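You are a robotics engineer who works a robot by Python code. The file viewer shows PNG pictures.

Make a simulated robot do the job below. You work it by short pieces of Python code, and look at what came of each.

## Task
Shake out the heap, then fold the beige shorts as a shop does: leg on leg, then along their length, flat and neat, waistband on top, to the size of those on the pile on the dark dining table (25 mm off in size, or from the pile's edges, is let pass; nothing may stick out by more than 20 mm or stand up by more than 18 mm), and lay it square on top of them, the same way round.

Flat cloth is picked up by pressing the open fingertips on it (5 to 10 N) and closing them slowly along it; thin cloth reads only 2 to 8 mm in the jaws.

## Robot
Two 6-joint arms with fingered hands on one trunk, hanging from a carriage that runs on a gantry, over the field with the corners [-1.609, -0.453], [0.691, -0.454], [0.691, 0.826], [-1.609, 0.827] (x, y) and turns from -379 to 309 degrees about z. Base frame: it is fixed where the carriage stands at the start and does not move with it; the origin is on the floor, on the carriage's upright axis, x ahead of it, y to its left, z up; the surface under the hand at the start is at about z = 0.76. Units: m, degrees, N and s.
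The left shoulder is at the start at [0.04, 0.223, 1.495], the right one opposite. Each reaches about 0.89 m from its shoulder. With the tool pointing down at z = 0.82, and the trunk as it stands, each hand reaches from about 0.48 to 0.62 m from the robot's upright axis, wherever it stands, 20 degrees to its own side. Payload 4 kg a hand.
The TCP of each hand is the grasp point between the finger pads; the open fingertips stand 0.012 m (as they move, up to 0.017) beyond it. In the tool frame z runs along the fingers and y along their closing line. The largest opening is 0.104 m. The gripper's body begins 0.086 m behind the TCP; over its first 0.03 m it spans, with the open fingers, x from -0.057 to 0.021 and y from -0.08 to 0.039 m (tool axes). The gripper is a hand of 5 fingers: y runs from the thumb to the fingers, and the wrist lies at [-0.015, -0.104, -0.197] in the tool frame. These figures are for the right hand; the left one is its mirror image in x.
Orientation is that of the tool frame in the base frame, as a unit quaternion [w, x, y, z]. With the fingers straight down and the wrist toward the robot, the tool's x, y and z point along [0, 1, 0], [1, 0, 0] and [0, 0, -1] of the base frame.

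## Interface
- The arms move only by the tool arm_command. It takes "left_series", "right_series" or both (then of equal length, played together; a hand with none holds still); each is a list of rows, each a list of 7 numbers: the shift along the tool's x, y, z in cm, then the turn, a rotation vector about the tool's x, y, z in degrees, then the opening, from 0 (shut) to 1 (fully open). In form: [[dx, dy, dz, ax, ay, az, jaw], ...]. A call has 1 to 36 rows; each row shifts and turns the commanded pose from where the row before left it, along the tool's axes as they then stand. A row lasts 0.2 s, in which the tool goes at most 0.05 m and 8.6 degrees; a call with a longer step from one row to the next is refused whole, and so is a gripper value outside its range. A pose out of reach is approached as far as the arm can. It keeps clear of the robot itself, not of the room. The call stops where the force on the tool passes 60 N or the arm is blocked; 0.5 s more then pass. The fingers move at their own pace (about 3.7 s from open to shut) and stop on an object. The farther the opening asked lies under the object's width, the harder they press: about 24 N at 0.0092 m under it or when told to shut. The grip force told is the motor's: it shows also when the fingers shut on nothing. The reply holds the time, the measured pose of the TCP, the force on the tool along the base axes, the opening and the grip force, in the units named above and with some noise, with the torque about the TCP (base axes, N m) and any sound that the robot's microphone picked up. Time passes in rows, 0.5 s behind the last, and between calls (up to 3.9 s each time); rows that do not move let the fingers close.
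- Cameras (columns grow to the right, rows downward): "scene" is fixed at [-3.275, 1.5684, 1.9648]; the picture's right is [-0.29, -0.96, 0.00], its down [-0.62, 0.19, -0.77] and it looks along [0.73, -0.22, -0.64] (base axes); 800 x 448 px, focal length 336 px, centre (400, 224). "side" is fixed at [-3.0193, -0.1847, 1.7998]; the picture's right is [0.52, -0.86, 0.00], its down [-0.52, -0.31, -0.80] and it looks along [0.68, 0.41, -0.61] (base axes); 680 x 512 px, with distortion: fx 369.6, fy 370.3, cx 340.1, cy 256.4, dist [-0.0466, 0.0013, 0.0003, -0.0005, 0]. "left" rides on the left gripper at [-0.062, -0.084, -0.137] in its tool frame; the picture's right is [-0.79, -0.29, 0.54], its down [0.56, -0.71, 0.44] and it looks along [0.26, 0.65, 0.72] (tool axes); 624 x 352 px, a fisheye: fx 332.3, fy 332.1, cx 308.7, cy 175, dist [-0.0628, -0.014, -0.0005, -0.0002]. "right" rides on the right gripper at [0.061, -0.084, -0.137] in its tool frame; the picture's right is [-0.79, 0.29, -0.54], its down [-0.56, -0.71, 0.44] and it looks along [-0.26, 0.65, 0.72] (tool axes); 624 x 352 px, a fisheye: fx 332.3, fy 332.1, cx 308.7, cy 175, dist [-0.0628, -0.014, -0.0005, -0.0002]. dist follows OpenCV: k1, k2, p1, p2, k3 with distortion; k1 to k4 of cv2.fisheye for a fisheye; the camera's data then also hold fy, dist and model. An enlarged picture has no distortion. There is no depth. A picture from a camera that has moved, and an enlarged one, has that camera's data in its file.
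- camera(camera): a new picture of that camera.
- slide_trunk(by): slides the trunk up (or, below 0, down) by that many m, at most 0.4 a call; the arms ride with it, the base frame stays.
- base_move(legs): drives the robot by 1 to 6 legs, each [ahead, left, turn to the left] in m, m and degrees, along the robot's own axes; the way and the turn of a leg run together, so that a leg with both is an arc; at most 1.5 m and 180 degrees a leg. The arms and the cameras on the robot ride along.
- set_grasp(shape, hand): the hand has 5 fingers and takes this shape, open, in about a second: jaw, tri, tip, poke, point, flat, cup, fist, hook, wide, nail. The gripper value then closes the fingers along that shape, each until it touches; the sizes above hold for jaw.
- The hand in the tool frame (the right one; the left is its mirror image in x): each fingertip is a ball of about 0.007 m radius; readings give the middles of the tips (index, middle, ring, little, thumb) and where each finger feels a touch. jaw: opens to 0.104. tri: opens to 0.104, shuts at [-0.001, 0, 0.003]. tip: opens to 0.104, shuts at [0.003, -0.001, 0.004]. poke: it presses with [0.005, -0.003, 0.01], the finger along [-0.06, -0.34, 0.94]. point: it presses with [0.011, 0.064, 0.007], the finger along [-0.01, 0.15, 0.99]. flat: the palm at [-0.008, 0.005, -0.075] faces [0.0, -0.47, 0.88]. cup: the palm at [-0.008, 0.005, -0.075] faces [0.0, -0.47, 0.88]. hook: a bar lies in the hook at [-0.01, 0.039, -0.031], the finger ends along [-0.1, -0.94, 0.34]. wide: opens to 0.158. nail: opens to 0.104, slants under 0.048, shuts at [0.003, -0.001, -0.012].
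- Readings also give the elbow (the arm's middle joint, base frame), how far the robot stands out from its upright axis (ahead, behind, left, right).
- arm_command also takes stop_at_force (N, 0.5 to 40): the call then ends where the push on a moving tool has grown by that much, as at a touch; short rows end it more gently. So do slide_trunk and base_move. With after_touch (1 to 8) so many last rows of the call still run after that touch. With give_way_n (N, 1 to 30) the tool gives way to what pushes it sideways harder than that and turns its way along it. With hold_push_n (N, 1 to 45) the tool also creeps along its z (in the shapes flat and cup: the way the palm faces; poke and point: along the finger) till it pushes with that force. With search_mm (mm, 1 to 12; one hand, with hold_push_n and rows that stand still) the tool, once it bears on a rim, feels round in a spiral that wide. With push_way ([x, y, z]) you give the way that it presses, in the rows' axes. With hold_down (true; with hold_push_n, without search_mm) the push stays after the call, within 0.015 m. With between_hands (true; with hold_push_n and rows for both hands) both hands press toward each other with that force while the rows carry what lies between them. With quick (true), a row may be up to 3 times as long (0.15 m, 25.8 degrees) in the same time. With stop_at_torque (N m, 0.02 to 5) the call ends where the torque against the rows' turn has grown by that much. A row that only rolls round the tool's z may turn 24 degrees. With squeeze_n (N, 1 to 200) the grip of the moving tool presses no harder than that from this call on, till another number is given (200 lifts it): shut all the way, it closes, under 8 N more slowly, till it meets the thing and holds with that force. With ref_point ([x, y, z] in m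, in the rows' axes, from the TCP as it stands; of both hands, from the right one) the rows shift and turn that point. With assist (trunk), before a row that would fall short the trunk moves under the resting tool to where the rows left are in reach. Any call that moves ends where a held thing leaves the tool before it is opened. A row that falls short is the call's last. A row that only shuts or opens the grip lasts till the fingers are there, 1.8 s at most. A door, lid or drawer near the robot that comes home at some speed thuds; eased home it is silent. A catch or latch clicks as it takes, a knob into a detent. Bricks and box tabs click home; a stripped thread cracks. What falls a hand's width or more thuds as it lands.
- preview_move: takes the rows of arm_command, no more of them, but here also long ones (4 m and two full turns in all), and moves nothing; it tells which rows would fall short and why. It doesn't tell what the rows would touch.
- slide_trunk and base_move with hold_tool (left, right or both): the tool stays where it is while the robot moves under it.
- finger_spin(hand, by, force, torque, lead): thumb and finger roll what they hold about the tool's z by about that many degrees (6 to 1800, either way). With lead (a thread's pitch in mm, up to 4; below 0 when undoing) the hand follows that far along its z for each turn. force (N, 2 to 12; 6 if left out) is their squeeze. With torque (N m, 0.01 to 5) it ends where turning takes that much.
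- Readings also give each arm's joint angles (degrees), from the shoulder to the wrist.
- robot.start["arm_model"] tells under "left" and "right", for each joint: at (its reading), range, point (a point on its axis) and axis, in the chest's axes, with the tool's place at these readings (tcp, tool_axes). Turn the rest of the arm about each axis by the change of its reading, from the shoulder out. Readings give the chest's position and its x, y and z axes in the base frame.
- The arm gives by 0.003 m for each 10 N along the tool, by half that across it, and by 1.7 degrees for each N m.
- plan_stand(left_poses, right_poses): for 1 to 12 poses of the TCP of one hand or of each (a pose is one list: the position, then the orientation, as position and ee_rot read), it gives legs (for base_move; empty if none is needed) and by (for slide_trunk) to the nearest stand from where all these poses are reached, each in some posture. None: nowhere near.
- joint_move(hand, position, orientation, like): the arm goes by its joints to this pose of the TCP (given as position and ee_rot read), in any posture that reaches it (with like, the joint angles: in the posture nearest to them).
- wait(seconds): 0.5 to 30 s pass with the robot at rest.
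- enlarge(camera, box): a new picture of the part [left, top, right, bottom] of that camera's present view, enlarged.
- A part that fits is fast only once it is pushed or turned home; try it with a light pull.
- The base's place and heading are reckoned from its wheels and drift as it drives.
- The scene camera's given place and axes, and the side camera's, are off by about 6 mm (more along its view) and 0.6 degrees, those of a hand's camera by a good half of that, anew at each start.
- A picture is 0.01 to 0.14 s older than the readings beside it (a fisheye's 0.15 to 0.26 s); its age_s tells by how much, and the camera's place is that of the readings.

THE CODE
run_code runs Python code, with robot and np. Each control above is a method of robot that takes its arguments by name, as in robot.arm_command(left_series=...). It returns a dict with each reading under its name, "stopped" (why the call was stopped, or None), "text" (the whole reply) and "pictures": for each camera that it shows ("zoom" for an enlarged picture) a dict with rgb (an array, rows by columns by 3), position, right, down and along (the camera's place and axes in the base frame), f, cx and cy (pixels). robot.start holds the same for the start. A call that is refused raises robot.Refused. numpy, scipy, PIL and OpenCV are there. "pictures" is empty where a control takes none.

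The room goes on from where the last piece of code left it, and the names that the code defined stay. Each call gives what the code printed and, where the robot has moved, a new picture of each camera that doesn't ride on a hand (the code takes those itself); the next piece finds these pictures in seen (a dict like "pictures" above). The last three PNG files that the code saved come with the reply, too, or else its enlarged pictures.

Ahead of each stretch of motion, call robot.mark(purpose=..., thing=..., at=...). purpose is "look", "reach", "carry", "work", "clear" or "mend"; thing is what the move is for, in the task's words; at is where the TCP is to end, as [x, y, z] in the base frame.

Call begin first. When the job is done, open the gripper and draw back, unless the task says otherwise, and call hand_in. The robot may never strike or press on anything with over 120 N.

Request:
begin()

```text
The code runs in /workdir/runs/start0.
time: 0.0
left_position: [0.6227, -0.0011, 0.9536]
left_ee_rot: [0.0, 0.707, 0.707, 0.0]
left_contact_force: [0.0, 0.0, 0.0]
left_moment: [0.0, 0.0, 0.0]
left_gripper_width: 0.1036
left_grasp_force: 0.3
left_shape: jaw
left_fingertips: [[-0.011, 0.0577, 0.0033], [0.0099, 0.0585, 0.0036], [0.0309, 0.059, 0.001], [0.0554, 0.0554, -0.0181], [-0.0002, -0.0583, 0.0022]]
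left_joint angles: [29.7, -15.5, 0.0, 53.0, 158.9, 47.4, -167.4]
left_elbow: [0.231, 0.131, 1.222]
right_position: [0.3408, -0.412, 1.0186]
right_ee_rot: [0.0, 0.706, 0.708, 0.0]
right_contact_force: [0.0, 0.0, 0.0]
right_moment: [0.0, 0.0, 0.0]
right_gripper_width: 0.1037
right_grasp_force: 0.1
right_shape: jaw
right_fingertips: [[0.0104, 0.058, 0.0032], [-0.0098, 0.0593, 0.0046], [-0.0314, 0.0592, 0.0], [-0.0548, 0.055, -0.0177], [0.0002, -0.0589, 0.0018]]
right_joint angles: [-34.8, 45.6, 0.0, 121.0, 18.3, -45.4, 31.0]
right_elbow: [-0.073, -0.469, 1.28]
trunk travel left (down, up): [-0.668, 0.132]
robot x, y, heading: [0.0034, -0.0022, 0.0]
stands out: [0.7, 0.14, 0.29, 0.55]
chest position: [-0.0, 0.0, 1.495]
chest axes: [[1.0, 0.0, 0.0], [0.0, 1.0, 0.0], [0.0, 0.0, 1.0]]
at 0 s; pictures: scene, side
```

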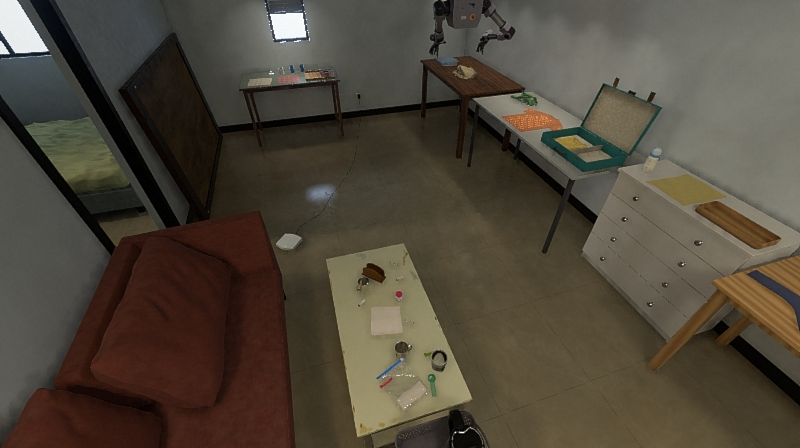

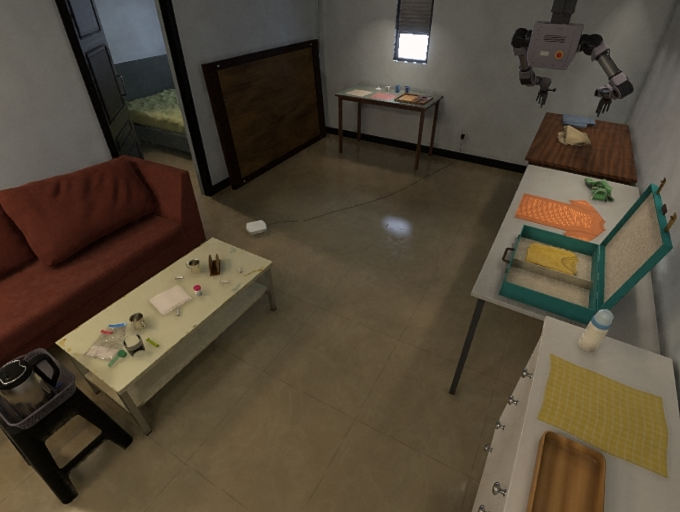

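```python
import numpy as np, json
from PIL import Image
print(robot.start.keys())
print(json.dumps(robot.start["arm_model"], default=str))
def save(p, name):
    Image.fromarray(np.asarray(p['rgb']).astype(np.uint8)).save(name)
    print(name, {k:(np.round(v,4).tolist() if not isinstance(v,str) else v) for k,v in p.items() if k!='rgb'}, p['rgb'].shape)
z1=robot.enlarge(camera='scene', box=[410,30,543,105])['pictures']['zoom']; save(z1,'z1.png')
z2=robot.enlarge(camera='side', box=[520,95,645,189])['pictures']['zoom']; save(z2,'z2.png')
```

```text
dict_keys(['stopped', 'text', 'time', 'left_position', 'left_ee_rot', 'left_contact_force', 'left_moment', 'left_gripper_width', 'left_grasp_force', 'left_shape', 'left_fingertips', 'left_joint angles', 'left_elbow', 'right_position', 'right_ee_rot', 'right_contact_force', 'right_moment', 'right_gripper_width', 'right_grasp_force', 'right_shape', 'right_fingertips', 'right_joint angles', 'right_elbow', 'trunk travel left (down, up)', 'robot x, y, heading', 'stands out', 'chest position', 'chest axes', 'pictures', 'arm_model'])
{"left": {"at": [29.69, -15.5, 0.0, 52.98, 158.89, 47.4, -167.39], "range": [[-66.0, 170.0], [-23.0, 147.0], [0.0, 0.0], [2.0, 144.0], [-164.0, 164.0], [-115.0, 115.0], [-172.0, 172.0]], "point": [[0.04, 0.1524, 0.0], [0.04, 0.223, 0.0], [0.0893, 0.1954, -0.0864], [0.2305, 0.1311, -0.2731], [0.3232, 0.1087, -0.3131], [0.5183, 0.0139, -0.3441], [0.5514, 0.0139, -0.3881]], "axis": [[0.0, -1.0, 0.0], [0.8687, 0.0, 0.4953], [0.0, 0.0, 0.0], [-0.1323, -0.9637, 0.2321], [-0.981, 0.1609, 0.1086], [0.1746, 0.9758, 0.1316], [-0.6015, -0.0001, 0.7989]], "slides": [false, false, false, false, false, false, false], "tcp": [0.6227, -0.0011, -0.5414], "tool_axes": [[0.0001, 1.0, 0.0003], [1.0, -0.0001, -0.0004], [-0.0004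, 0.0003, -1.0]]}, "right": {"at": [-34.83, 45.57, 0.0, 121.02, 18.3, -45.38, 30.97], "range": [[-66.0, 170.0], [-23.0, 147.0], [0.0, 0.0], [2.0, 144.0], [-164.0, 164.0], [-115.0, 115.0], [-172.0, 172.0]], "point": [[0.04, -0.1523, 0.0], [0.04, -0.223, 0.0], [-0.0013, -0.2967, -0.0593], [-0.0728, -0.4687, -0.215], [0.0196, -0.4509, -0.2579], [0.2364, -0.4272, -0.2792], [0.2695, -0.4271, -0.3231]], "axis": [[0.0, -1.0, 0.0], [-0.8208, 0.0, 0.5712], [0.0, 0.0, 0.0], [0.4079, -0.7, 0.5862], [0.9095, 0.368, -0.1934], [0.4125, -0.8568, 0.3094], [0.6019, 0.0014, -0.7986]], "slides": [false, false, false, false, false, false, false], "tcp": [0.3408, -0.412, -0.4764], "tool_axes": [[-0.0018, 1.0, 0.0004], [1.0, 0.0018, 0.0001], [0.0001, 0.0004, -1.0]]}}
z1.png {'position': [-3.275, 1.5684, 1.9648], 'right': [-0.2886, -0.9574, 0.0], 'down': [-0.6163, 0.1858, -0.7653], 'along': [0.7327, -0.2209, -0.6437], 'f': 2006.9, 'cx': -57.0, 'cy': 1158.8, 'age_s': 0.032} (448, 800, 3)
z2.png {'position': [-3.0193, -0.1847, 1.7998], 'right': [0.5173, -0.8558, 0.0], 'down': [-0.5179, -0.313, -0.7961], 'along': [0.6813, 0.4118, -0.6052], 'f': 1836.0, 'cx': -906.1, 'cy': 844.9, 'age_s': 0.034} (513, 680, 3)
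at 0 s; pictures: z1.png, z2.png
```

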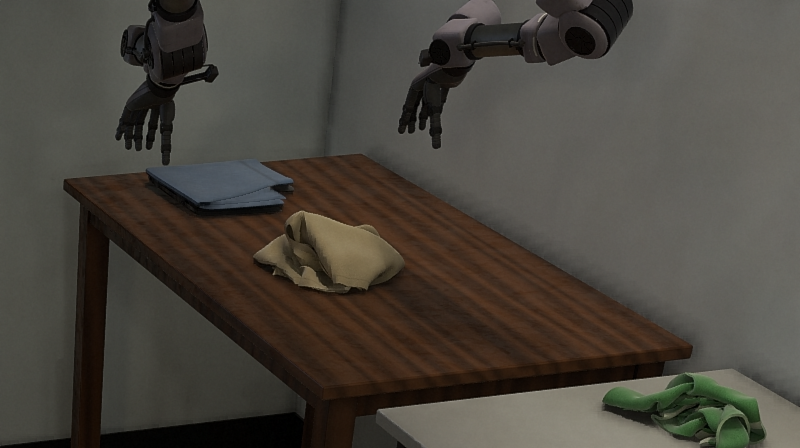

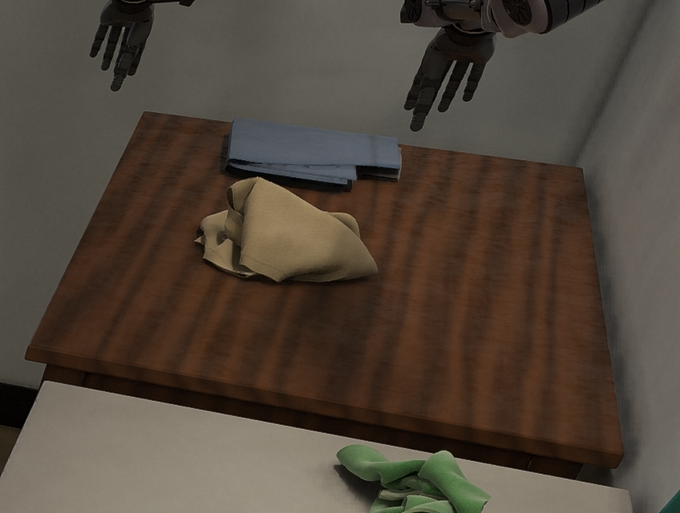

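```python
l0=robot.camera(camera='left')['pictures']['left']; save(l0,'l0.png')
r0=robot.camera(camera='right')['pictures']['right']; save(r0,'r0.png')
```

```text
l0.png {'position': [0.5385, -0.0623, 1.0889], 'right': [-0.2884, -0.7891, -0.5424], 'down': [-0.7062, 0.5579, -0.436], 'along': [0.6466, 0.2572, -0.7182], 'f': 332.3, 'cx': 308.7, 'cy': 175.0, 'fy': 332.1, 'dist': [-0.0628, -0.014, -0.0005, -0.0002], 'model': 'fisheye', 'age_s': 0.237} (352, 624, 3)
r0.png {'position': [0.2558, -0.3506, 1.156], 'right': [0.2904, -0.788, 0.5429], 'down': [-0.7046, -0.5599, -0.4359], 'along': [0.6475, -0.256, -0.7178], 'f': 332.3, 'cx': 308.7, 'cy': 175.0, 'fy': 332.1, 'dist': [-0.0628, -0.014, -0.0005, -0.0002], 'model': 'fisheye', 'age_s': 0.223} (352, 624, 3)
at 0 s; pictures: l0.png, r0.png
```

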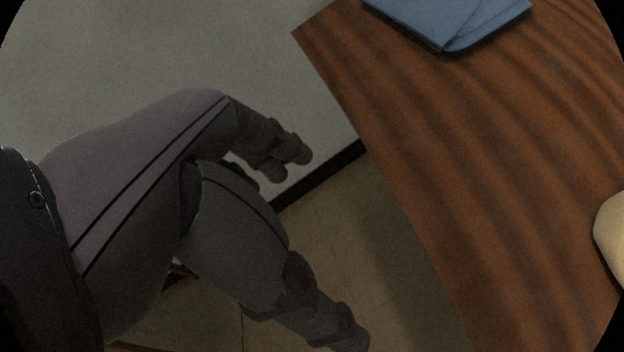

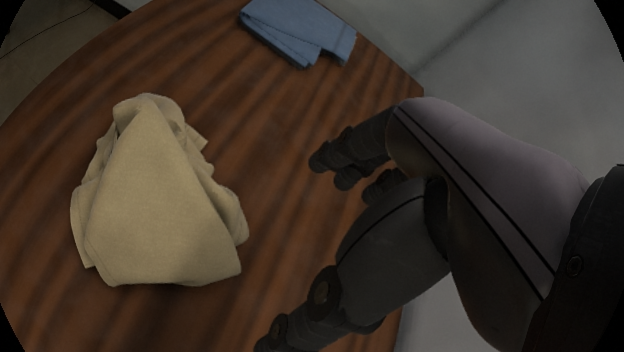

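```python
import cv2
from scipy.spatial.transform import Rotation as Rot
def camR(p): return np.array([p['right'],p['down'],p['along']],float)
def proj(p, X):
    X=np.asarray(X,float); sh=X.shape[:-1]; X=X.reshape(-1,3)
    R=camR(p); c=(X-np.array(p['position']))@R.T
    f=p['f']; fy=p.get('fy',f); m=p.get('model',None); d=p.get('dist',None)
    if m=='fisheye':
        r=np.hypot(c[:,0],c[:,1]); th=np.arctan2(r,c[:,2])
        td=th*(1+d[0]*th**2+d[1]*th**4+d[2]*th**6+d[3]*th**8)
        s=td/np.maximum(r,1e-9)
        u=f*c[:,0]*s+p['cx']; v=fy*c[:,1]*s+p['cy']
        bad=th>1.35
    else:
        z=np.maximum(c[:,2],1e-6); x=c[:,0]/z; y=c[:,1]/z
        if d is not None and np.any(np.abs(d)>0):
            r2=x*x+y*y; k=1+d[0]*r2+d[1]*r2**2+d[4]*r2**3
            x,y=x*k+2*d[2]*x*y+d[3]*(r2+2*x*x), y*k+d[2]*(r2+2*y*y)+2*d[3]*x*y
        u=f*x+p['cx']; v=fy*y+p['cy']; bad=c[:,2]<=0
    u[bad]=-1e4; v[bad]=-1e4
    return np.stack([u,v],-1).reshape(sh+(2,))
def ray(p,u,v):
    f=p['f']; fy=p.get('fy',f); m=p.get('model',None); d=p.get('dist',None)
    x=(u-p['cx'])/f; y=(v-p['cy'])/fy
    if m=='fisheye':
        td=np.hypot(x,y); th=td
        for i in range(30):
            g=th*(1+d[0]*th**2+d[1]*th**4+d[2]*th**6+d[3]*th**8)-td
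            gp=1+3*d[0]*th**2+5*d[1]*th**4+7*d[2]*th**6+9*d[3]*th**8
            th-=g/gp
        c=np.array([np.sin(th)*x/max(td,1e-9),np.sin(th)*y/max(td,1e-9),np.cos(th)])
    else:
        if d is not None and np.any(np.abs(d)>0):
            x,y=cv2.undistortPoints(np.array([[[x,y]]],float),np.eye(3),np.array(d,float))[0,0]
        c=np.array([x,y,1.]); c/=np.linalg.norm(c)
    return np.array(p['position'],float), camR(p).T@c
def hit(p,u,v,z=0.76):
    o,d=ray(p,u,v); return o+d*(z-o[2])/d[2]
def tri(obs):
    A=np.zeros((3,3)); b=np.zeros(3); rs=[ray(*o) for o in obs]
    for o,d in rs:
        M=np.eye(3)-np.outer(d,d); A+=M; b+=M@o
    X=np.linalg.solve(A,b)
    return X,[float(np.linalg.norm((np.eye(3)-np.outer(d,d))@(X-o))) for o,d in rs]
def ortho(p,xr=(-0.3,1.3),yr=(-0.9,0.3),z=0.76,res=0.0015,grid=0.1,gain=1.0):
    # picture: up = +x , left = +y
    xs=np.arange(xr[1],xr[0],-res); ys=np.arange(yr[1],yr[0],-res)
    Y,X=np.meshgrid(ys,xs); P=np.stack([X,Y,np.full_like(X,z)],-1)
    uv=proj(p,P).astype(np.float32)
    im=cv2.remap(np.asarray(p['rgb']).astype(np.uint8),uv[...,0],uv[...,1],cv2.INTER_CUBIC)
    im=np.clip(im*gain,0,255).astype(np.uint8)
    if grid:
        ov=im.copy()
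        for x in np.arange(np.ceil(xr[0]/grid)*grid,xr[1],grid):
            r=int(round((xr[1]-x)/res)); cv2.line(ov,(0,r),(im.shape[1],r),(0,255,255),1)
        for y in np.arange(np.ceil(yr[0]/grid)*grid,yr[1],grid):
            c=int(round((yr[1]-y)/res)); cv2.line(ov,(c,0),(c,im.shape[0]),(0,255,255),1)
        im=cv2.addWeighted(im,0.75,ov,0.25,0)
        for x in np.arange(np.ceil(xr[0]/grid)*grid,xr[1],grid):
            r=int(round((xr[1]-x)/res)); cv2.putText(im,'%.2f'%x,(2,r-2),0,0.4,(255,255,0),1)
        for y in np.arange(np.ceil(yr[0]/grid)*grid,yr[1],grid):
            c=int(round((yr[1]-y)/res)); cv2.putText(im,'%.2f'%y,(c+2,12),0,0.4,(255,255,0),1)
    return im
def sv(im,name): Image.fromarray(im).save(name)
for nm,a,b in [('far left',(64,180),(144,112)),('far right',(362,154),(583,167)),('near left',(323,391),(26,347)),('near right',(692,346),(623,455))]:
    print(nm,tri([(z1,*a),(z2,*b)]),hit(z1,*a),hit(z2,*b))
print(hit(l0,292,33), hit(r0,424,90))
sv(np.hstack([ortho(z1,res=0.002,gain=1.5),ortho(z2,res=0.002,gain=1.5)]),'o1.png')
sv(np.hstack([ortho(l0,res=0.002,gain=1.3),ortho(r0,res=0.002,gain=1.3)]),'o2.png')
```

```text
far left (array([ 1.09572058, -0.02032068,  0.80101755]), [0.00020917689980960992, 0.00020917689980940338]) [ 1.25054131 -0.07649653  0.76      ] [ 1.26386443 -0.01368708  0.76      ]
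far right (array([ 1.08362509, -0.71420515,  0.8093369 ]), [0.002023226329584301, 0.002023226329584342]) [ 1.26151467 -0.80762868  0.76      ] [ 1.29706715 -0.74169768  0.76      ]
near left (array([-0.20164067, -0.02298243,  0.78643258]), [0.0016751201931873663, 0.001675120193187305]) [-0.13747686 -0.05647837  0.76      ] [-0.12306008 -0.01854544  0.76      ]
near right (array([-0.20530915, -0.72476353,  0.79448057]), [0.00102931109929759, 0.0010293110992979808]) [-0.11782689 -0.79051837  0.76      ] [-0.10564525 -0.74372019  0.76      ]
[ 1.2064576  -0.03393883  0.76      ] [ 1.214382   -0.75027448  0.76      ]
at 0 s; pictures: o1.png, o2.png
```

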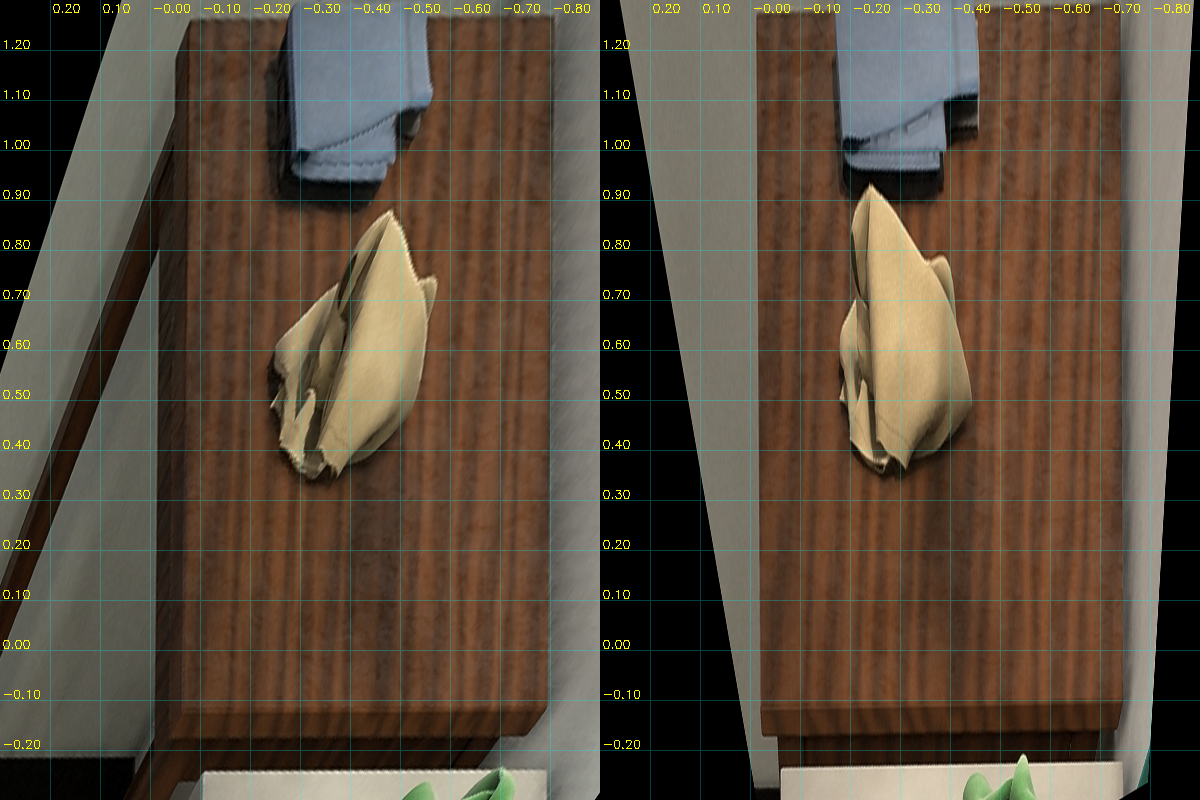

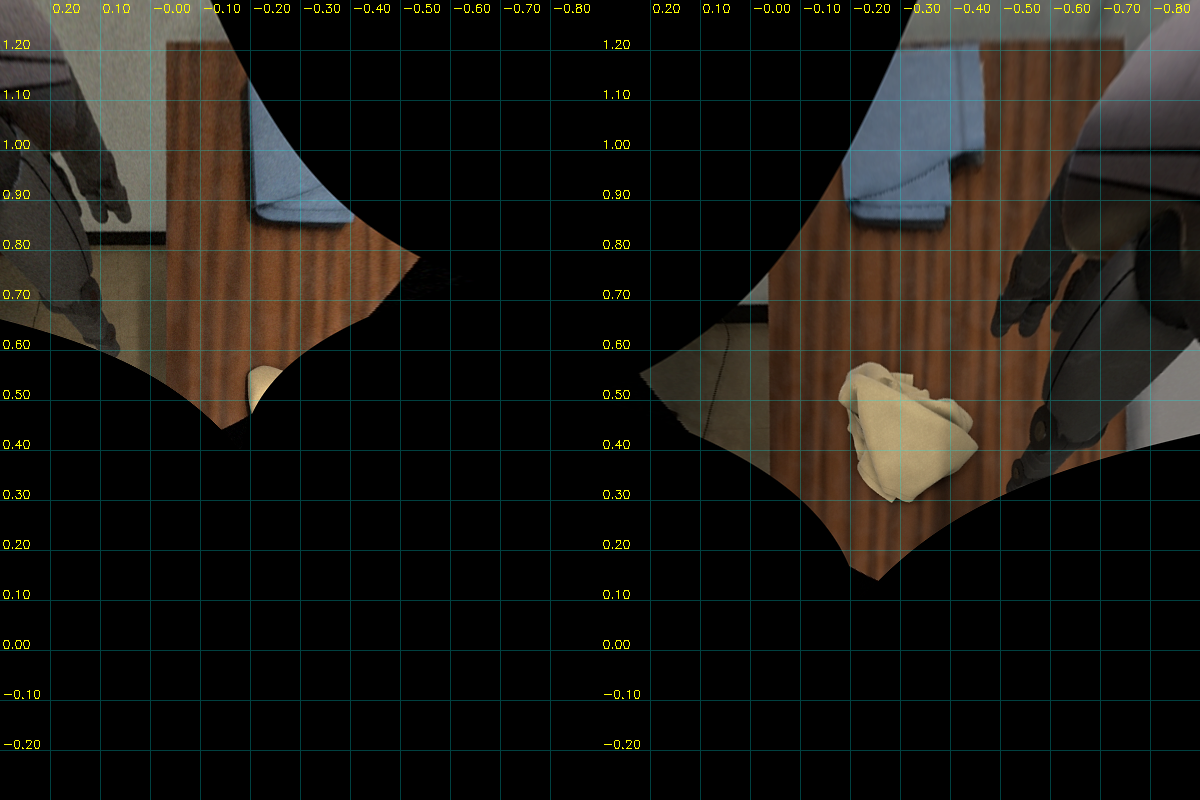

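```python
za=robot.enlarge(camera='right', box=[225,0,375,84])['pictures']['zoom']; save(za,'za.png')
zb=robot.enlarge(camera='right', box=[0,80,380,300])['pictures']['zoom']; save(zb,'zb.png')
zc=robot.enlarge(camera='left', box=[350,0,550,112])['pictures']['zoom']; save(zc,'zc.png')
```

```text
za.png {'position': [0.2558, -0.3506, 1.156], 'right': [0.2904, -0.788, 0.5429], 'down': [-0.7046, -0.5599, -0.4359], 'along': [0.6475, -0.256, -0.7178], 'f': 1190.7, 'cx': 349.9, 'cy': 846.2, 'age_s': 0.223} (624, 624, 3)
zb.png {'position': [0.2558, -0.3506, 1.156], 'right': [0.2904, -0.788, 0.5429], 'down': [-0.7046, -0.5599, -0.4359], 'along': [0.6475, -0.256, -0.7178], 'f': 293.9, 'cx': 555.6, 'cy': 278.2, 'age_s': 0.223} (624, 624, 3)
zc.png {'position': [0.5385, -0.0623, 1.0889], 'right': [-0.2884, -0.7891, -0.5424], 'down': [-0.7062, 0.5579, -0.436], 'along': [0.6466, 0.2572, -0.7182], 'f': 597.6, 'cx': -76.0, 'cy': 623.6, 'age_s': 0.237} (624, 624, 3)
at 0 s; pictures: za.png, zb.png, zc.png
```

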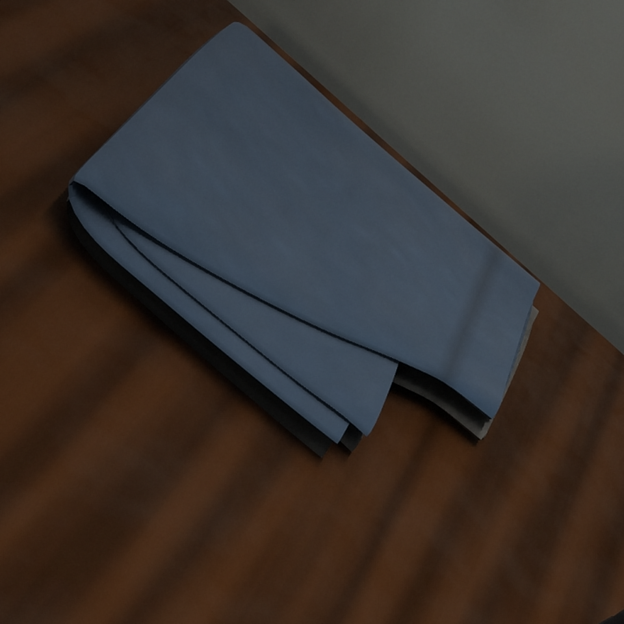

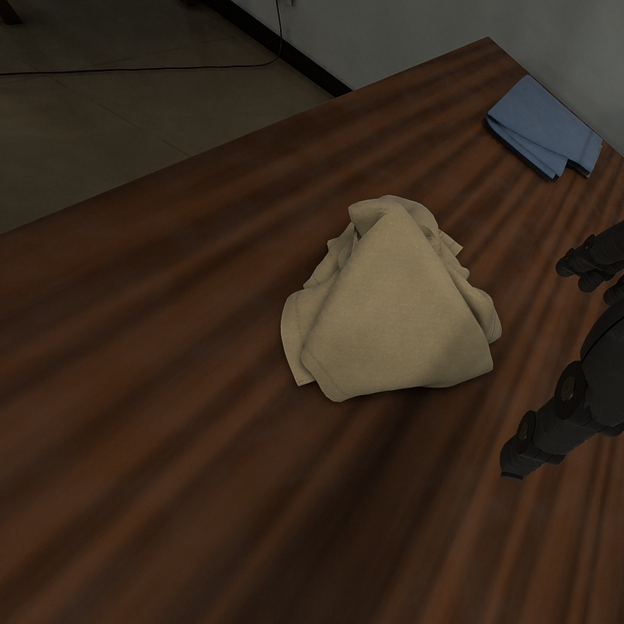

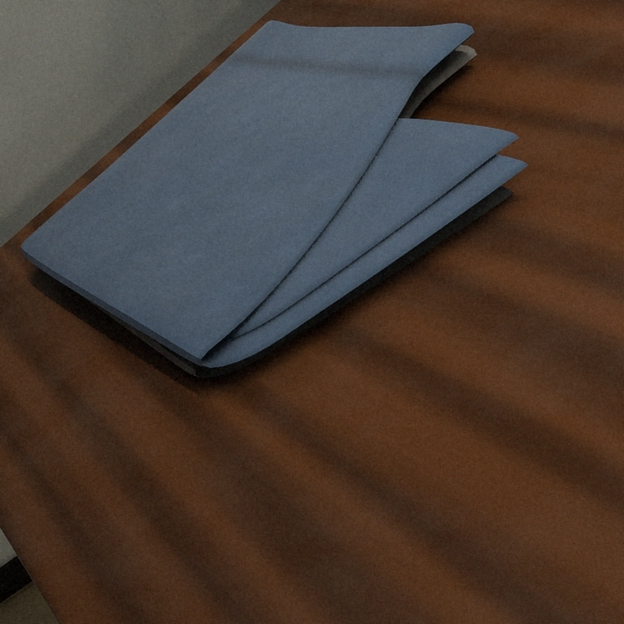

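```python
zd=robot.enlarge(camera='scene', box=[428,48,488,82])['pictures']['zoom']; save(zd,'zd.png')
ze=robot.enlarge(camera='side', box=[548,108,606,152])['pictures']['zoom']; save(ze,'ze.png')
```

```text
zd.png {'position': [-3.275, 1.5684, 1.9648], 'right': [-0.2886, -0.9574, 0.0], 'down': [-0.6163, 0.1858, -0.7653], 'along': [0.7327, -0.2209, -0.6437], 'f': 4427.0, 'cx': -364.2, 'cy': 2319.1, 'age_s': 0.032} (448, 800, 3)
ze.png {'position': [-3.0193, -0.1847, 1.7998], 'right': [0.5173, -0.8558, 0.0], 'down': [-0.5179, -0.313, -0.7961], 'along': [0.6813, 0.4118, -0.6052], 'f': 3969.7, 'cx': -2279.2, 'cy': 1652.0, 'age_s': 0.034} (513, 680, 3)
at 0 s; pictures: zd.png, ze.png
```

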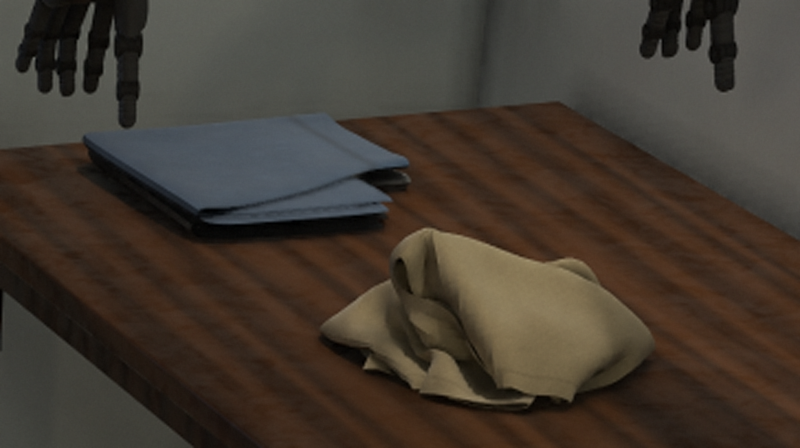

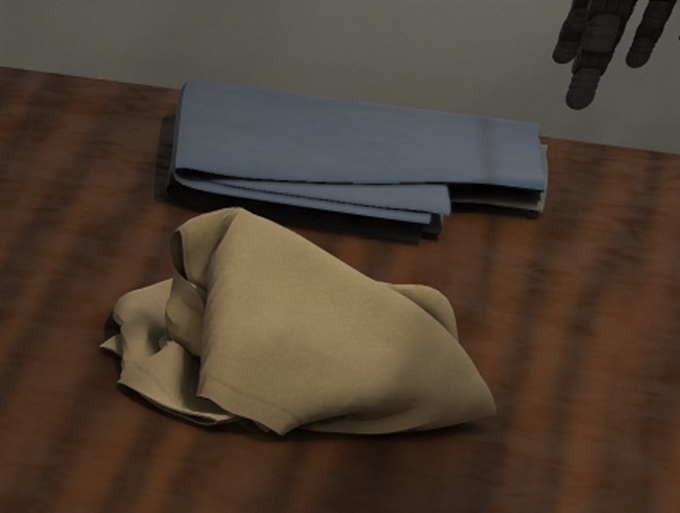

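```python
np.set_printoptions(precision=4,suppress=True)
for nm,a,b in [('wb near',(493,417),(473,30)),('wb far',(540,285),(272,20)),('fold far',(238,22),(22,247)),('fold near',(75,180),(203,359)),('hem up',(367,435),(519,137)),('hem low',(338,443),(527,165)),('grey hem',(322,457),(514,193)),('grey wb',(484,436),(477,52))]:
    print(nm,tri([(za,*a),(zc,*b)]))
print(tri([(zb,488,37),(l0,292,33)]))
sv(np.hstack([ortho(za,xr=(0.75,1.25),yr=(-0.55,-0.1),z=0.785,res=0.0007,grid=0.05,gain=1.8),ortho(zc,xr=(0.75,1.25),yr=(-0.55,-0.1),z=0.785,res=0.0007,grid=0.05,gain=1.8)]),'o1.png')
zf=robot.enlarge(camera='right', box=[60,85,265,295])['pictures']['zoom']; 
sv(np.clip(zf['rgb']*1.6,0,255).astype(np.uint8),'zf.png')
```

```text
wb near (array([ 0.9642, -0.4635,  0.7811]), [0.00030956887466501563, 0.0003095688746650356])
wb far (array([ 1.1482, -0.4536,  0.7855]), [0.00044375804200714076, 0.00044375804200687583])
fold far (array([ 1.1292, -0.1887,  0.7878]), [0.0001802104930907599, 0.00018021049309069922])
fold near (array([ 0.8611, -0.2023,  0.7841]), [0.00030002383143068007, 0.00030002383143099215])
hem up (array([ 0.8606, -0.4008,  0.7777]), [0.0002359159706985279, 0.00023591597069869073])
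hem low (array([ 0.8426, -0.3897,  0.7736]), [0.00021437431008286642, 0.000214374310082918])
grey hem (array([ 0.8454, -0.3877,  0.7578]), [0.0002134754780148404, 0.00021347547801493612])
grey wb (array([ 0.9635, -0.4672,  0.7666]), [0.0009251971182149296, 0.0009251971182148091])
(array([ 1.2116, -0.0335,  0.7567]), [0.0006560975706765278, 0.0006560975706768503])
at 0 s; pictures: o1.png, zf.png
```

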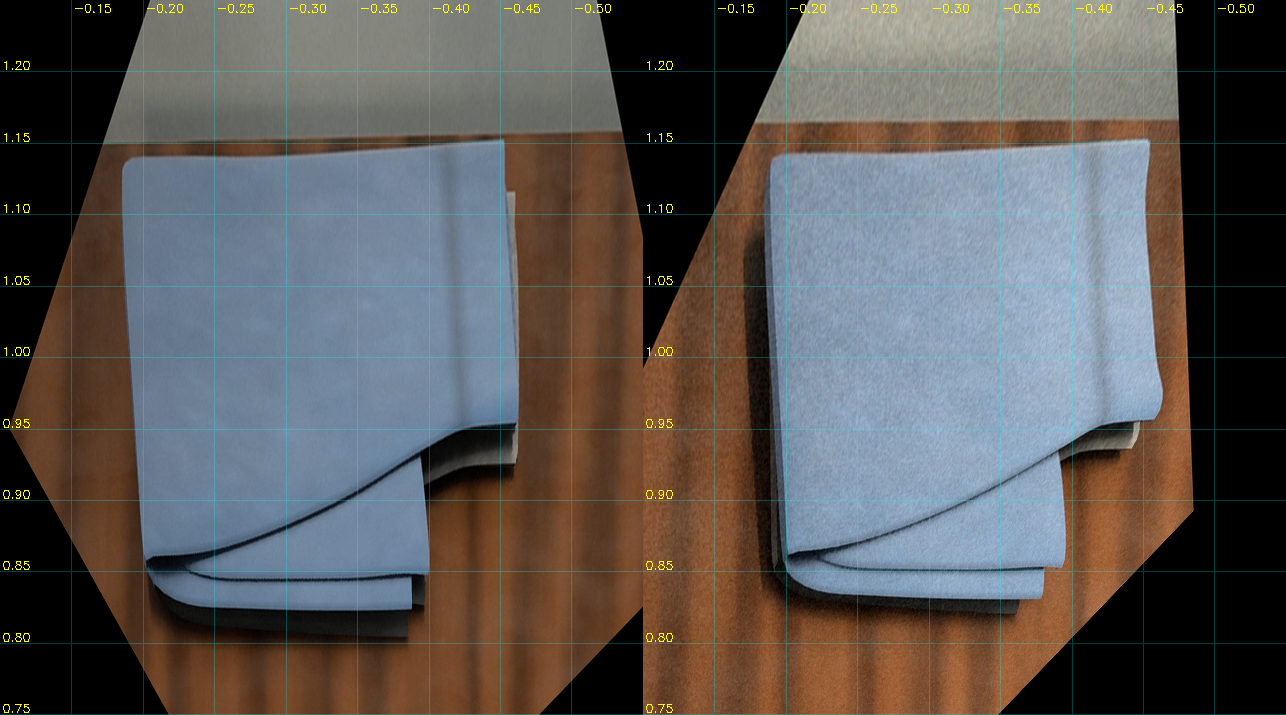

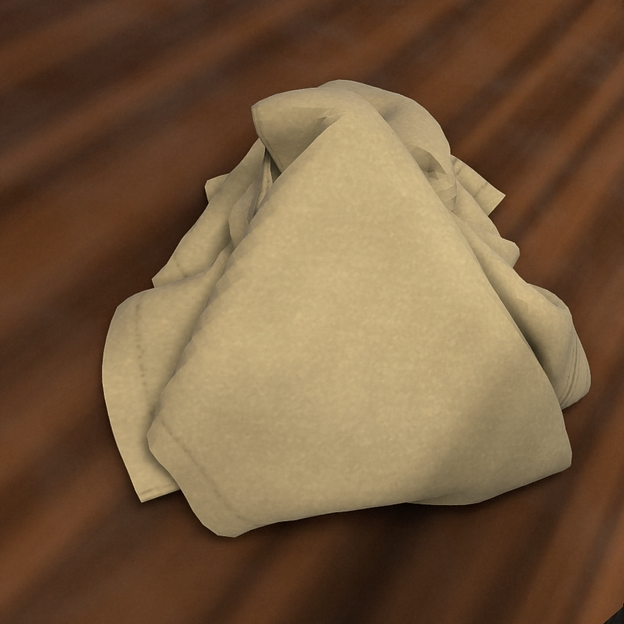

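```python
from scipy.optimize import least_squares
AM=robot.start['arm_model']
IDX=[0,1,3,4,5,6]
def rodr(a,t):
    K=np.array([[0,-a[2],a[1]],[a[2],0,-a[0]],[-a[1],a[0],0]]); return np.eye(3)+np.sin(t)*K+(1-np.cos(t))*K@K
MM={}
for h in ('left','right'):
    m=AM[h]; ax=np.array(m['axis'],float); n=np.linalg.norm(ax,axis=1); ax[n>0]/=n[n>0,None]
    R0=np.array(m['tool_axes']).T; U,_,Vt=np.linalg.svd(R0)
    MM[h]=dict(at=np.array(m['at']),rng=np.array(m['range']),pt=np.array(m['point']),ax=ax,tcp=np.array(m['tcp']),R=U@Vt)
def fk(h,q,jac=False):
    m=MM[h]; R=np.eye(3); t=np.zeros(3); P=[];A=[]
    for i in IDX:
        P.append(R@m['pt'][i]+t); A.append(R@m['ax'][i])
        Ri=rodr(m['ax'][i],np.radians(q[i]-m['at'][i])); ti=m['pt'][i]-Ri@m['pt'][i]
        t=R@ti+t; R=R@Ri
    p=R@m['tcp']+t; Rt=R@m['R']
    if jac:
        P=np.array(P);A=np.array(A)
        J=np.vstack([np.cross(A,p-P).T,A.T]); return p,Rt,J,P
    return p,Rt
def ik(h,p,R,q0,it=40):
    m=MM[h]; q=np.array(q0,float).copy()
    for k in range(it):
        pp,RR,J,P=fk(h,q,True)
        e=np.r_[p-pp,0.25*Rot.from_matrix(R@RR.T).as_rotvec()]
        if np.linalg.norm(e)<2e-4: break
        J=J.copy(); J[3:]*=0.25
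        dq=J.T@np.linalg.solve(J@J.T+1e-4*np.eye(6),e)
        s=np.abs(dq).max()
        if s>0.4: dq*=0.4/s
        q[IDX]+=np.degrees(dq); q=np.clip(q,m['rng'][:,0],m['rng'][:,1])
    marg=np.min(np.minimum(q-m['rng'][:,0],m['rng'][:,1]-q)[IDX])
    return q,np.linalg.norm(e),marg
def Rz(d): return Rot.from_euler('z',d,degrees=True).as_matrix()
def Rx(d): return Rot.from_euler('x',d,degrees=True).as_matrix()
def Ry(d): return Rot.from_euler('y',d,degrees=True).as_matrix()
DOWN=np.array([[0,1,0],[1,0,0],[0,0,-1.]]).T
def q2R(q): return Rot.from_quat([q[1],q[2],q[3],q[0]]).as_matrix()
def R2q(R):
    q=Rot.from_matrix(R).as_quat(); return [float(q[3]),float(q[0]),float(q[1]),float(q[2])]
QN={'right':np.array([10,20,0,80,10,-45,10.]),'left':np.array([10,20,0,80,-10,-45,-10.])}
# reach map, right arm, chest frame
for dz in (-0.74,-0.66,-0.58,-0.5,-0.4,-0.3,-0.15,0.0):
    print('dz',dz)
    for y in (0.1,0,-0.1,-0.2,-0.3,-0.4):
        s=''
        for x in np.arange(0.1,0.91,0.05):
            q,e,mg=ik('right',np.array([x,y,dz]),DOWN,QN['right'])
            s+=(' %3d'%mg if e<1e-3 else '   .')
        print('%5.2f'%y,s)
```

```text
dz -0.74
 0.10    .   .   .   .   .   .   .   .   .   .   .   .   .   .   .   .   .
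 0.00    .   .   3   2   2   2   4   .   .   .   .   .   .   .   .   .   .
-0.10    .   .  13  10   8   7   8  11   .   .   .   .   .   .   .   .   .
-0.20    .   .  15  14  14  15  15  16   .   .   .   .   .   .   .   .   .
-0.30   24  26  26  26  26  26  26  25  25   .   .   .   .   .   .   .   .
-0.40   25  30  36  39  38  38  37  36   .   .   .   .   .   .   .   .   .
dz -0.66
 0.10    .   .   .   .   .   .   .   .   .   .   .   .   .   .   .   .   .
 0.00    .   .   .   .   .   .   .   .   .   2   .   .   .   .   .   .   .
-0.10    .   .   .   .   .   .   1   3   5   7   .   .   .   .   .   .   .
-0.20   10  10  10  10  11  12  13  14  15  15  16   .   .   .   .   .   .
-0.30   13  19  25  28  27  27  27  26  26  25  22   .   .   .   .   .   .
-0.40   13  19  25  32  40  41  40  38  37  35   .   .   .   .   .   .   .
dz -0.58
 0.10    .   .   .   .   .   .   .   .   .   .   .   .   .   .   .   .   .
 0.00    .   .   .   .   .   .   .   .   .   .   .   .   .   .   .   .   .
-0.10    .   .   .   .   .   .   .   .   0   3   5   7   .   .   .   .   .
-0.20    4   4   4   5   7   8  10  11  13  14  15  16   .   .   .   .   .
-0.30    3  10  18  26  29  29  28  27  27  26  26  25   .   .   .   .   .
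-0.40    .   7  15  23  32  41  45  43  40  38  36  12   .   .   .   .   .
dz -0.5
 0.10    .   .   .   .   .   .   .   .   .   .   .   .   .   .   .   .   .
 0.00    .   .   .   .   .   .   .   .   .   .   .   .   .   .   .   .   .
-0.10    .   .   .   .   .   .   .   .   .   .   2   5   7   .   .   .   .
-0.20    .   .   .   .   0   3   6   8  10  12  13  15  16   .   .   .   .
-0.30    .   3  10  12  16  21  27  29  28  27  26  26  25   .   .   .   .
-0.40    .   .   .  12  22  26  32  39  45  41  39  36  14   .   .   .   .
dz -0.4
 0.10    .   .   .   .   .   .   .   .   .   .   .   .   .   .   .   .   .
 0.00    .   .   .   .   .   .   .   .   .   .   .   .   .   .   .   .   .
-0.10    .   .   .   .   .   .   .   .   .   .   .   1   5   7   .   .   .
-0.20    .   .   .   .   .   .   .   3   7   9  12  13  15  16   .   .   .
-0.30    .   .   .   .   .   5  12  21  29  28  27  26  26  25   .   .   .
-0.40    .   .   .   .   .   .  17  24  34  39  41  39  36   .   .   .   .
dz -0.3
 0.10    .   .   .   .   .   .   .   .   .   .   .   .   .   .   .   .   .
 0.00    .   .   .   .   .   .   .   .   .   .   .   .   .   .   .   .   .
-0.10    .   .   .   .   .   .   .   .   .   .   .   .   3   6   .   .   .
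-0.20    .   .   .   .   .   .   .   .   4   7  10  12  14  15   .   .   .
-0.30    .   .   .   .   .   .   1  10  13  16  21  27  26  25   .   .   .
-0.40    .   .   .   .   .   .   .  14  24  24  26  30  37  35   .   .   .
dz -0.15
 0.10    .   .   .   .   .   .   .   .   .   .   .   .   .   .   .   .   .
 0.00    .   .   .   .   .   .   .   .   .   .   .   .   .   .   .   .   .
-0.10    .   .   .   .   .   .   .   .   .   .   .   .   2   5   .   .   .
-0.20    .   .   .   .   .   .   .   .   .   .   3  10  14  15  14   .   .
-0.30    .   .   .   .   .   .   .   .   .   .   1   9  18  26   .   .   .
-0.40    .   .   .   .   .   .   .   .   6   3   6  13  21  33   .   .   .
dz 0.0
 0.10    .   .   .   .   .   .   .   .   .   .   .   .   .   .   .   .   .
 0.00    .   .   .   .   .   .   .   .   .   .   .   .   .   .   .   .   .
-0.10    .   .   .   .   .   .   .   .   .   .   .   1   4   7   .   .   .
-0.20    .   .   .   .   .   .   .   .   .   .   .   .   9  16   .   .   .
-0.30    .   .   .   .   .   .   .   .   .   .   .   .   9  24   .   .   .
-0.40    .   .   .   .   .   .  10   .   .   .   .   2  14   .   .   .   .
at 0 s; pictures: none, as the robot has not moved
```

```python
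def best_ik(h,p,R,seeds=None):
    sg=1 if h=='right' else -1
    seeds=seeds or [QN[h],np.array([0,40,0,100,sg*60,-45,-sg*40.]),np.array([10,20,0,80,-sg*60,-45,sg*60.])]
    best=None
    for s in seeds:
        q,e,mg=ik(h,p,R,s)
        if e<1e-3 and (best is None or mg>best[2]): best=(q,e,mg)
    return best
for yaw in (-45,30,60,90,120):
  for dz in (-0.66,-0.5,-0.3):
    print('yaw',yaw,'dz',dz)
    for y in (0.1,0,-0.1,-0.2,-0.3):
        s=''
        for x in np.arange(0.1,0.81,0.05):
            b=best_ik('right',np.array([x,y,dz]),Rz(yaw)@DOWN)
            s+=(' %3d'%b[2] if b else '   .')
        print('%5.2f'%y,s)
```

```text
yaw -45 dz -0.66
 0.10    .   .   .   .   .   .   .   .   .   .   .   .   .   .   .
 0.00    .   .   .   .   .   .   .   .   .   .   .   .   .   .   .
-0.10    .   .   .   .   .   .   .   0   2   1   .   .   .   .   .
-0.20    7   5   4   4   5   6   7   8  10  11   .   .   .   .   .
-0.30   15  19  18  18  18  18  18  19  19  20   .   .   .   .   .
yaw -45 dz -0.5
 0.10    .   .   .   .   .   .   .   .   .   .   .   .   .   .   .
 0.00    .   .   .   .   .   .   .   .   .   .   .   .   .   .   .
-0.10    .   .   .   .   .   .   .   .   .   .   .   1   .   .   .
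-0.20    .   .   .   .   .   .   .   .   2   4   7   9   2   .   .
-0.30    0   9   9  10  11  12  14  15  16  17  18  18  16   .   .
yaw -45 dz -0.3
 0.10    .   .   .   .   .   .   .   .   .   .   .   .   .   .   .
 0.00    .   .   .   .   .   .   .   .   .   .   .   .   .   .   .
-0.10    .   .   .   .   .   .   .   .   .   .   .   .   .   .   .
-0.20    .   .   .   .   .   .   .   .   .   .   2   5   7  10   .
-0.30    .   .   .   .   .   4   8  11  13  15  16  17  18  19   .
yaw 30 dz -0.66
 0.10    .   .   .   .   .   .   .   .   .   .   .   .   .   .   .
 0.00    .   .   .   .   .   .   .   .   0   2   .   .   .   .   .
-0.10    2   1   2   2   4   5   6   8   9  11   .   .   .   .   .
-0.20   15  20  20  20  20  20  20  21  21  21   .   .   .   .   .
-0.30   14  20  27  35  37  36  35  33  32  31   .   .   .   .   .
yaw 30 dz -0.5
 0.10    .   .   .   .   .   .   .   .   .   .   .   .   .   .   .
 0.00    .   .   .   .   .   .   .   .   .   .   .   1   .   .   .
-0.10    .   .   .   .   .   .   .   .   3   5   8  10  12   .   .
-0.20    .   3   5   9  13  18  18  19  19  20  20  21  21   .   .
-0.30    .   0  10  12  16  21  28  36  37  35  33  31   .   .   .
yaw 30 dz -0.3
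 0.10    .   .   .   .   .   .   .   .   .   .   .   .   .   .   .
 0.00    .   .   .   .   .   .   .   .   .   .   .   .   .   3   .
-0.10    .   .   .   .   .   .   .   .   .   .   3   6   9  11   .
-0.20    .   .   .   .   .   .   .   2   6  11  16  20  20  21   .
-0.30    .   .   .   .   .   .   3  12  17  16  19  23  30  30   .
yaw 60 dz -0.66
 0.10    .   .   .   .   .   .   .   .   .   .   .   .   .   .   .
 0.00    .   .   .   .   .   .   0   3   5   .   .   .   .   .   .
-0.10    8   8   8   9  10  11  12  13  15  16   .   .   .   .   .
-0.20   20  26  27  27  26  26  26  25  25  21   .   .   .   .   .
-0.30   21  26  33  41  42  40  39  37  35   .   .   .   .   .   .
yaw 60 dz -0.5
 0.10    .   .   .   .   .   .   .   .   .   .   .   .   .   .   .
 0.00    .   .   .   .   .   .   .   .   .   0   3   6   .   .   .
-0.10    .   .   .   .   .   2   5   8  10  12  14  15   .   .   .
-0.20    1   3   6  10  16  23  27  27  26  25  25  25   .   .   .
-0.30    .   1  11  15  20  26  34  33  31  32  35   .   .   .   .
yaw 60 dz -0.3
 0.10    .   .   .   .   .   .   .   .   .   .   .   .   .   .   .
 0.00    .   .   .   .   .   .   .   .   .   .   .   2   5   .   .
-0.10    .   .   .   .   .   .   .   .   .   4  10  13  14   .   .
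-0.20    .   .   .   .   .   .   0   0   1   4   9  15  24   .   .
-0.30    .   .   .   .   .   .  11  20  12  10  11  15  25   .   .
yaw 90 dz -0.66
 0.10    .   .   .   .   .   .   .   .   .   .   .   .   .   .   .
 0.00    .   .   .   .   .   1   4   6   .   .   .   .   .   .   .
-0.10    9  10  10  11  12  13  14  15  17   .   .   .   .   .   .
-0.20   27  29  28  28  27  27  26  26   .   .   .   .   .   .   .
-0.30   28  34  40  37  34  32  32  36   .   .   .   .   .   .   .
yaw 90 dz -0.5
 0.10    .   .   .   .   .   .   .   .   .   .   .   .   .   .   .
 0.00    .   .   .   .   .   .   .   .   1   4   7   .   .   .   .
-0.10    .   .   .   1   5   7   9  12  13  15  16   .   .   .   .
-0.20    2   5   9  15  12  11  10  11  14  18  25   .   .   .   .
-0.30    .  10  14  20  26  21  16  14  14  18   .   .   .   .   .
yaw 90 dz -0.3
 0.10    .   .   .   .   .   .   .   .   .   .   .   .   .   .   .
 0.00    .   .   .   .   .   .   .   .   .   .   3   6   .   .   .
-0.10    .   .   .   .   .   .   .   .   .   .   1  11   .   .   .
-0.20    .   .   .   .   .   .   .   .   .   .   .   7   .   .   .
-0.30    .   .   .   .   .  12  11   1   .   .   .   9   .   .   .
yaw 120 dz -0.66
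 0.10    .   .   .   .   .   .   .   .   .   .   .   .   .   .   .
 0.00    .   .   .   .   .   1   4   .   .   .   .   .   .   .   .
-0.10    5   6   8   9  10  12  13   .   .   .   .   .   .   .   .
-0.20   22  19  17  16  16  17  21   .   .   .   .   .   .   .   .
-0.30   36  33  29  17  16  17  22   .   .   .   .   .   .   .   .
yaw 120 dz -0.5
 0.10    .   .   .   .   .   .   .   .   .   .   .   .   .   .   .
 0.00    .   .   .   .   .   .   .   .   2   .   .   .   .   .   .
-0.10    .   .   .   .   .   .   .   .   5  14   .   .   .   .   .
-0.20    1   .   .   .   .   .   .   .   1  11   .   .   .   .   .
-0.30    8  13  16   7   1   .   .   .   1   .   .   .   .   .   .
yaw 120 dz -0.3
 0.10    .   .   .   .   .   .   .   .   .   .   .   .   .   .   .
 0.00    .   .   .   .   .   .   .   .   .   .   3   .   .   .   .
-0.10    .   .   .   .   .   .   .   .   .   .   .   .   .   .   .
-0.20    .   .   .   .   .   .   .   .   .   .   .   .   .   .   .
-0.30    .   .   .   3  10   .   .   .   .   .   .   .   .   .   .
at 0 s; pictures: none, as the robot has not moved
```

```python
PT=dict(wbn=[0.9642,-0.4635,0.7811],wbf=[1.1482,-0.4536,0.7855],ff=[1.1292,-0.1887,0.7878],fn=[0.8611,-0.2023,0.7841],hu=[0.8606,-0.4008,0.7777],hl=[0.8426,-0.3897,0.7736],
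 tfl=[1.2116,-0.0335,0.7567],tfr=[1.214,-0.752,0.7567],lt=[0.6227-0.0585,-0.0013,0.9514],rt=[0.3408-0.0585,-0.412,1.0168])
OBS={'scene':[(zd,'lt',127,119),(zd,'rt',724,82),(zd,'ff',84,135),(zd,'wbf',325,113),(zd,'wbn',409,162),(zd,'hu',390,200),(zd,'hl',388,211),(zd,'fn',200,210),(zd,'tfr',562,101),(z1,'tfl',64,180)],
 'side':[(ze,'rt',579,100),(ze,'ff',186,82),(ze,'wbf',539,123),(ze,'wbn',544,189),(ze,'hu',451,212),(ze,'hl',431,221),(ze,'fn',175,168),(z2,'tfl',144,112),(z2,'tfr',583,167),(z2,'lt',117,86)]}
CAL={}
def corr(p,c):
    q=dict(p); R=Rot.from_rotvec(c[:3]).as_matrix()
    for k in ('right','down','along'): q[k]=R@np.array(p[k])
    q['position']=np.array(p['position'])+c[3:]; return q
for cam in OBS:
    def res(c):
        r=[]
        for p,k,u,v in OBS[cam]:
            w=2.0 if k in('lt','rt') else 1
            r+=list(w*(proj(corr(p,c),PT[k])-[u,v])/p['f']*4/0.003)
        return np.r_[r,c[:3]/0.01,c[3:]/0.008]
    s=least_squares(res,np.zeros(6)); CAL[cam]=s.x; print(cam,np.degrees(s.x[:3]),s.x[3:],np.round(s.fun[:-6]*3,1))
def zoom(cam,box,name=None,gain=1.6):
    p=robot.enlarge(camera=cam,box=[int(round(b)) for b in box])['pictures']['zoom']
    if cam in CAL: p=corr(p,CAL[cam])
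    if name: sv(np.clip(p['rgb']*gain,0,255).astype(np.uint8),name)
    return p
z1c=corr(z1,CAL['scene']); z2c=corr(z2,CAL['side']); zdc=corr(zd,CAL['scene']); zec=corr(ze,CAL['side'])
for nm,a,b in [('far left',(64,180),(144,112)),('far right',(362,154),(583,167)),('near left',(323,391),(26,347)),('near right',(692,346),(623,455))]:
    print(nm,tri([(z1c,*a),(z2c,*b)]))
print('peak',tri([(zdc,428,229),(zec,240,208),(zf,345,112)]))
print('hem a',tri([(zdc,573,401),(zec,282,434),(zf,235,536)]))
print('hem b',tri([(zdc,497,398),(zec,198,395),(zf,148,436)]))
print('wb corner',tri([(zdc,530,408),(zec,215,425),(zf,141,502)]), hit(zf,141,502,0.76))
for uv in [(141,502),(103,360),(117,305),(178,490),(135,310),(505,197),(570,405),(153,283),(206,185)]: print(uv,hit(zf,*uv,0.76),hit(zf,*uv,0.78))
```

```text
scene [0.1565 0.2587 0.2839] [0.0043 0.004  0.0092] [-0.9 -2.7 -0.9 -2.3 -0.5  0.2 -0.7 -0.9 -0.6  2.4  1.9  2.3  0.5  2.
 -1.4  2.1  1.6  2.3  2.8 -0.2]
side [ 0.1412  0.39   -0.4071] [-0.005   0.0101  0.0139] [ 0.6 -4.7  3.1 -3.   0.6 -1.3  0.9 -0.2 -1.5  4.4 -0.4  4.7  2.   1.7
  1.5 -1.1  0.4  4.3 -4.2  0.1]
far left (array([ 1.2172, -0.0325,  0.7546]), [0.0005491322314297931, 0.000549132231429444])
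far right (array([ 1.2219, -0.7517,  0.7568]), [0.000979369272639713, 0.0009793692726398691])
near left (array([-0.1436, -0.0268,  0.7568]), [0.0011600484838989978, 0.001160048483898936])
near right (array([-0.1312, -0.7499,  0.7569]), [0.0007518195390266169, 0.0007518195390264974])
peak (array([ 0.4607, -0.2486,  0.8685]), [0.001947845540677607, 0.0014680411382531093, 0.0031914035013194553])
hem a (array([ 0.2984, -0.3227,  0.7667]), [0.0012486942347992086, 0.001281612787235676, 0.0024378164355168233])
hem b (array([ 0.3198, -0.2637,  0.7721]), [0.005008406233910965, 0.005382923821622728, 0.005614062707312944])
wb corner (array([ 0.2955, -0.2812,  0.7657]), [0.0012147286926682903, 0.0024078179407130214, 0.0035544048358318154]) [ 0.2951 -0.2837  0.76  ]
(141, 502) [ 0.2951 -0.2837  0.76  ] [ 0.2932 -0.2871  0.78  ]
(103, 360) [ 0.3391 -0.2287  0.76  ] [ 0.3349 -0.2348  0.78  ]
(117, 305) [ 0.3634 -0.2142  0.76  ] [ 0.358  -0.2211  0.78  ]
(178, 490) [ 0.3052 -0.2921  0.76  ] [ 0.3027 -0.2951  0.78  ]
(135, 310) [ 0.3653 -0.2213  0.76  ] [ 0.3598 -0.2278  0.78  ]
(505, 197) [ 0.5503 -0.3272  0.76  ] [ 0.5354 -0.3283  0.78  ]
(570, 405) [ 0.4396 -0.4392  0.76  ] [ 0.4303 -0.4348  0.78  ]
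(153, 283) [ 0.3807 -0.2173  0.76  ] [ 0.3744 -0.224   0.78  ]
(206, 185) [ 0.4407 -0.1964  0.76  ] [ 0.4314 -0.2042  0.78  ]
at 0 s; pictures: none, as the robot has not moved
```

```python
a1=zoom('right',[55,170,155,300],'a1.png',1.7)
a2=zoom('right',[95,85,215,175],'a2.png',1.7)
a3=zoom('right',[170,120,270,270],'a3.png',1.7)
```

```text
at 0 s; pictures: a1.png, a2.png, a3.png
```

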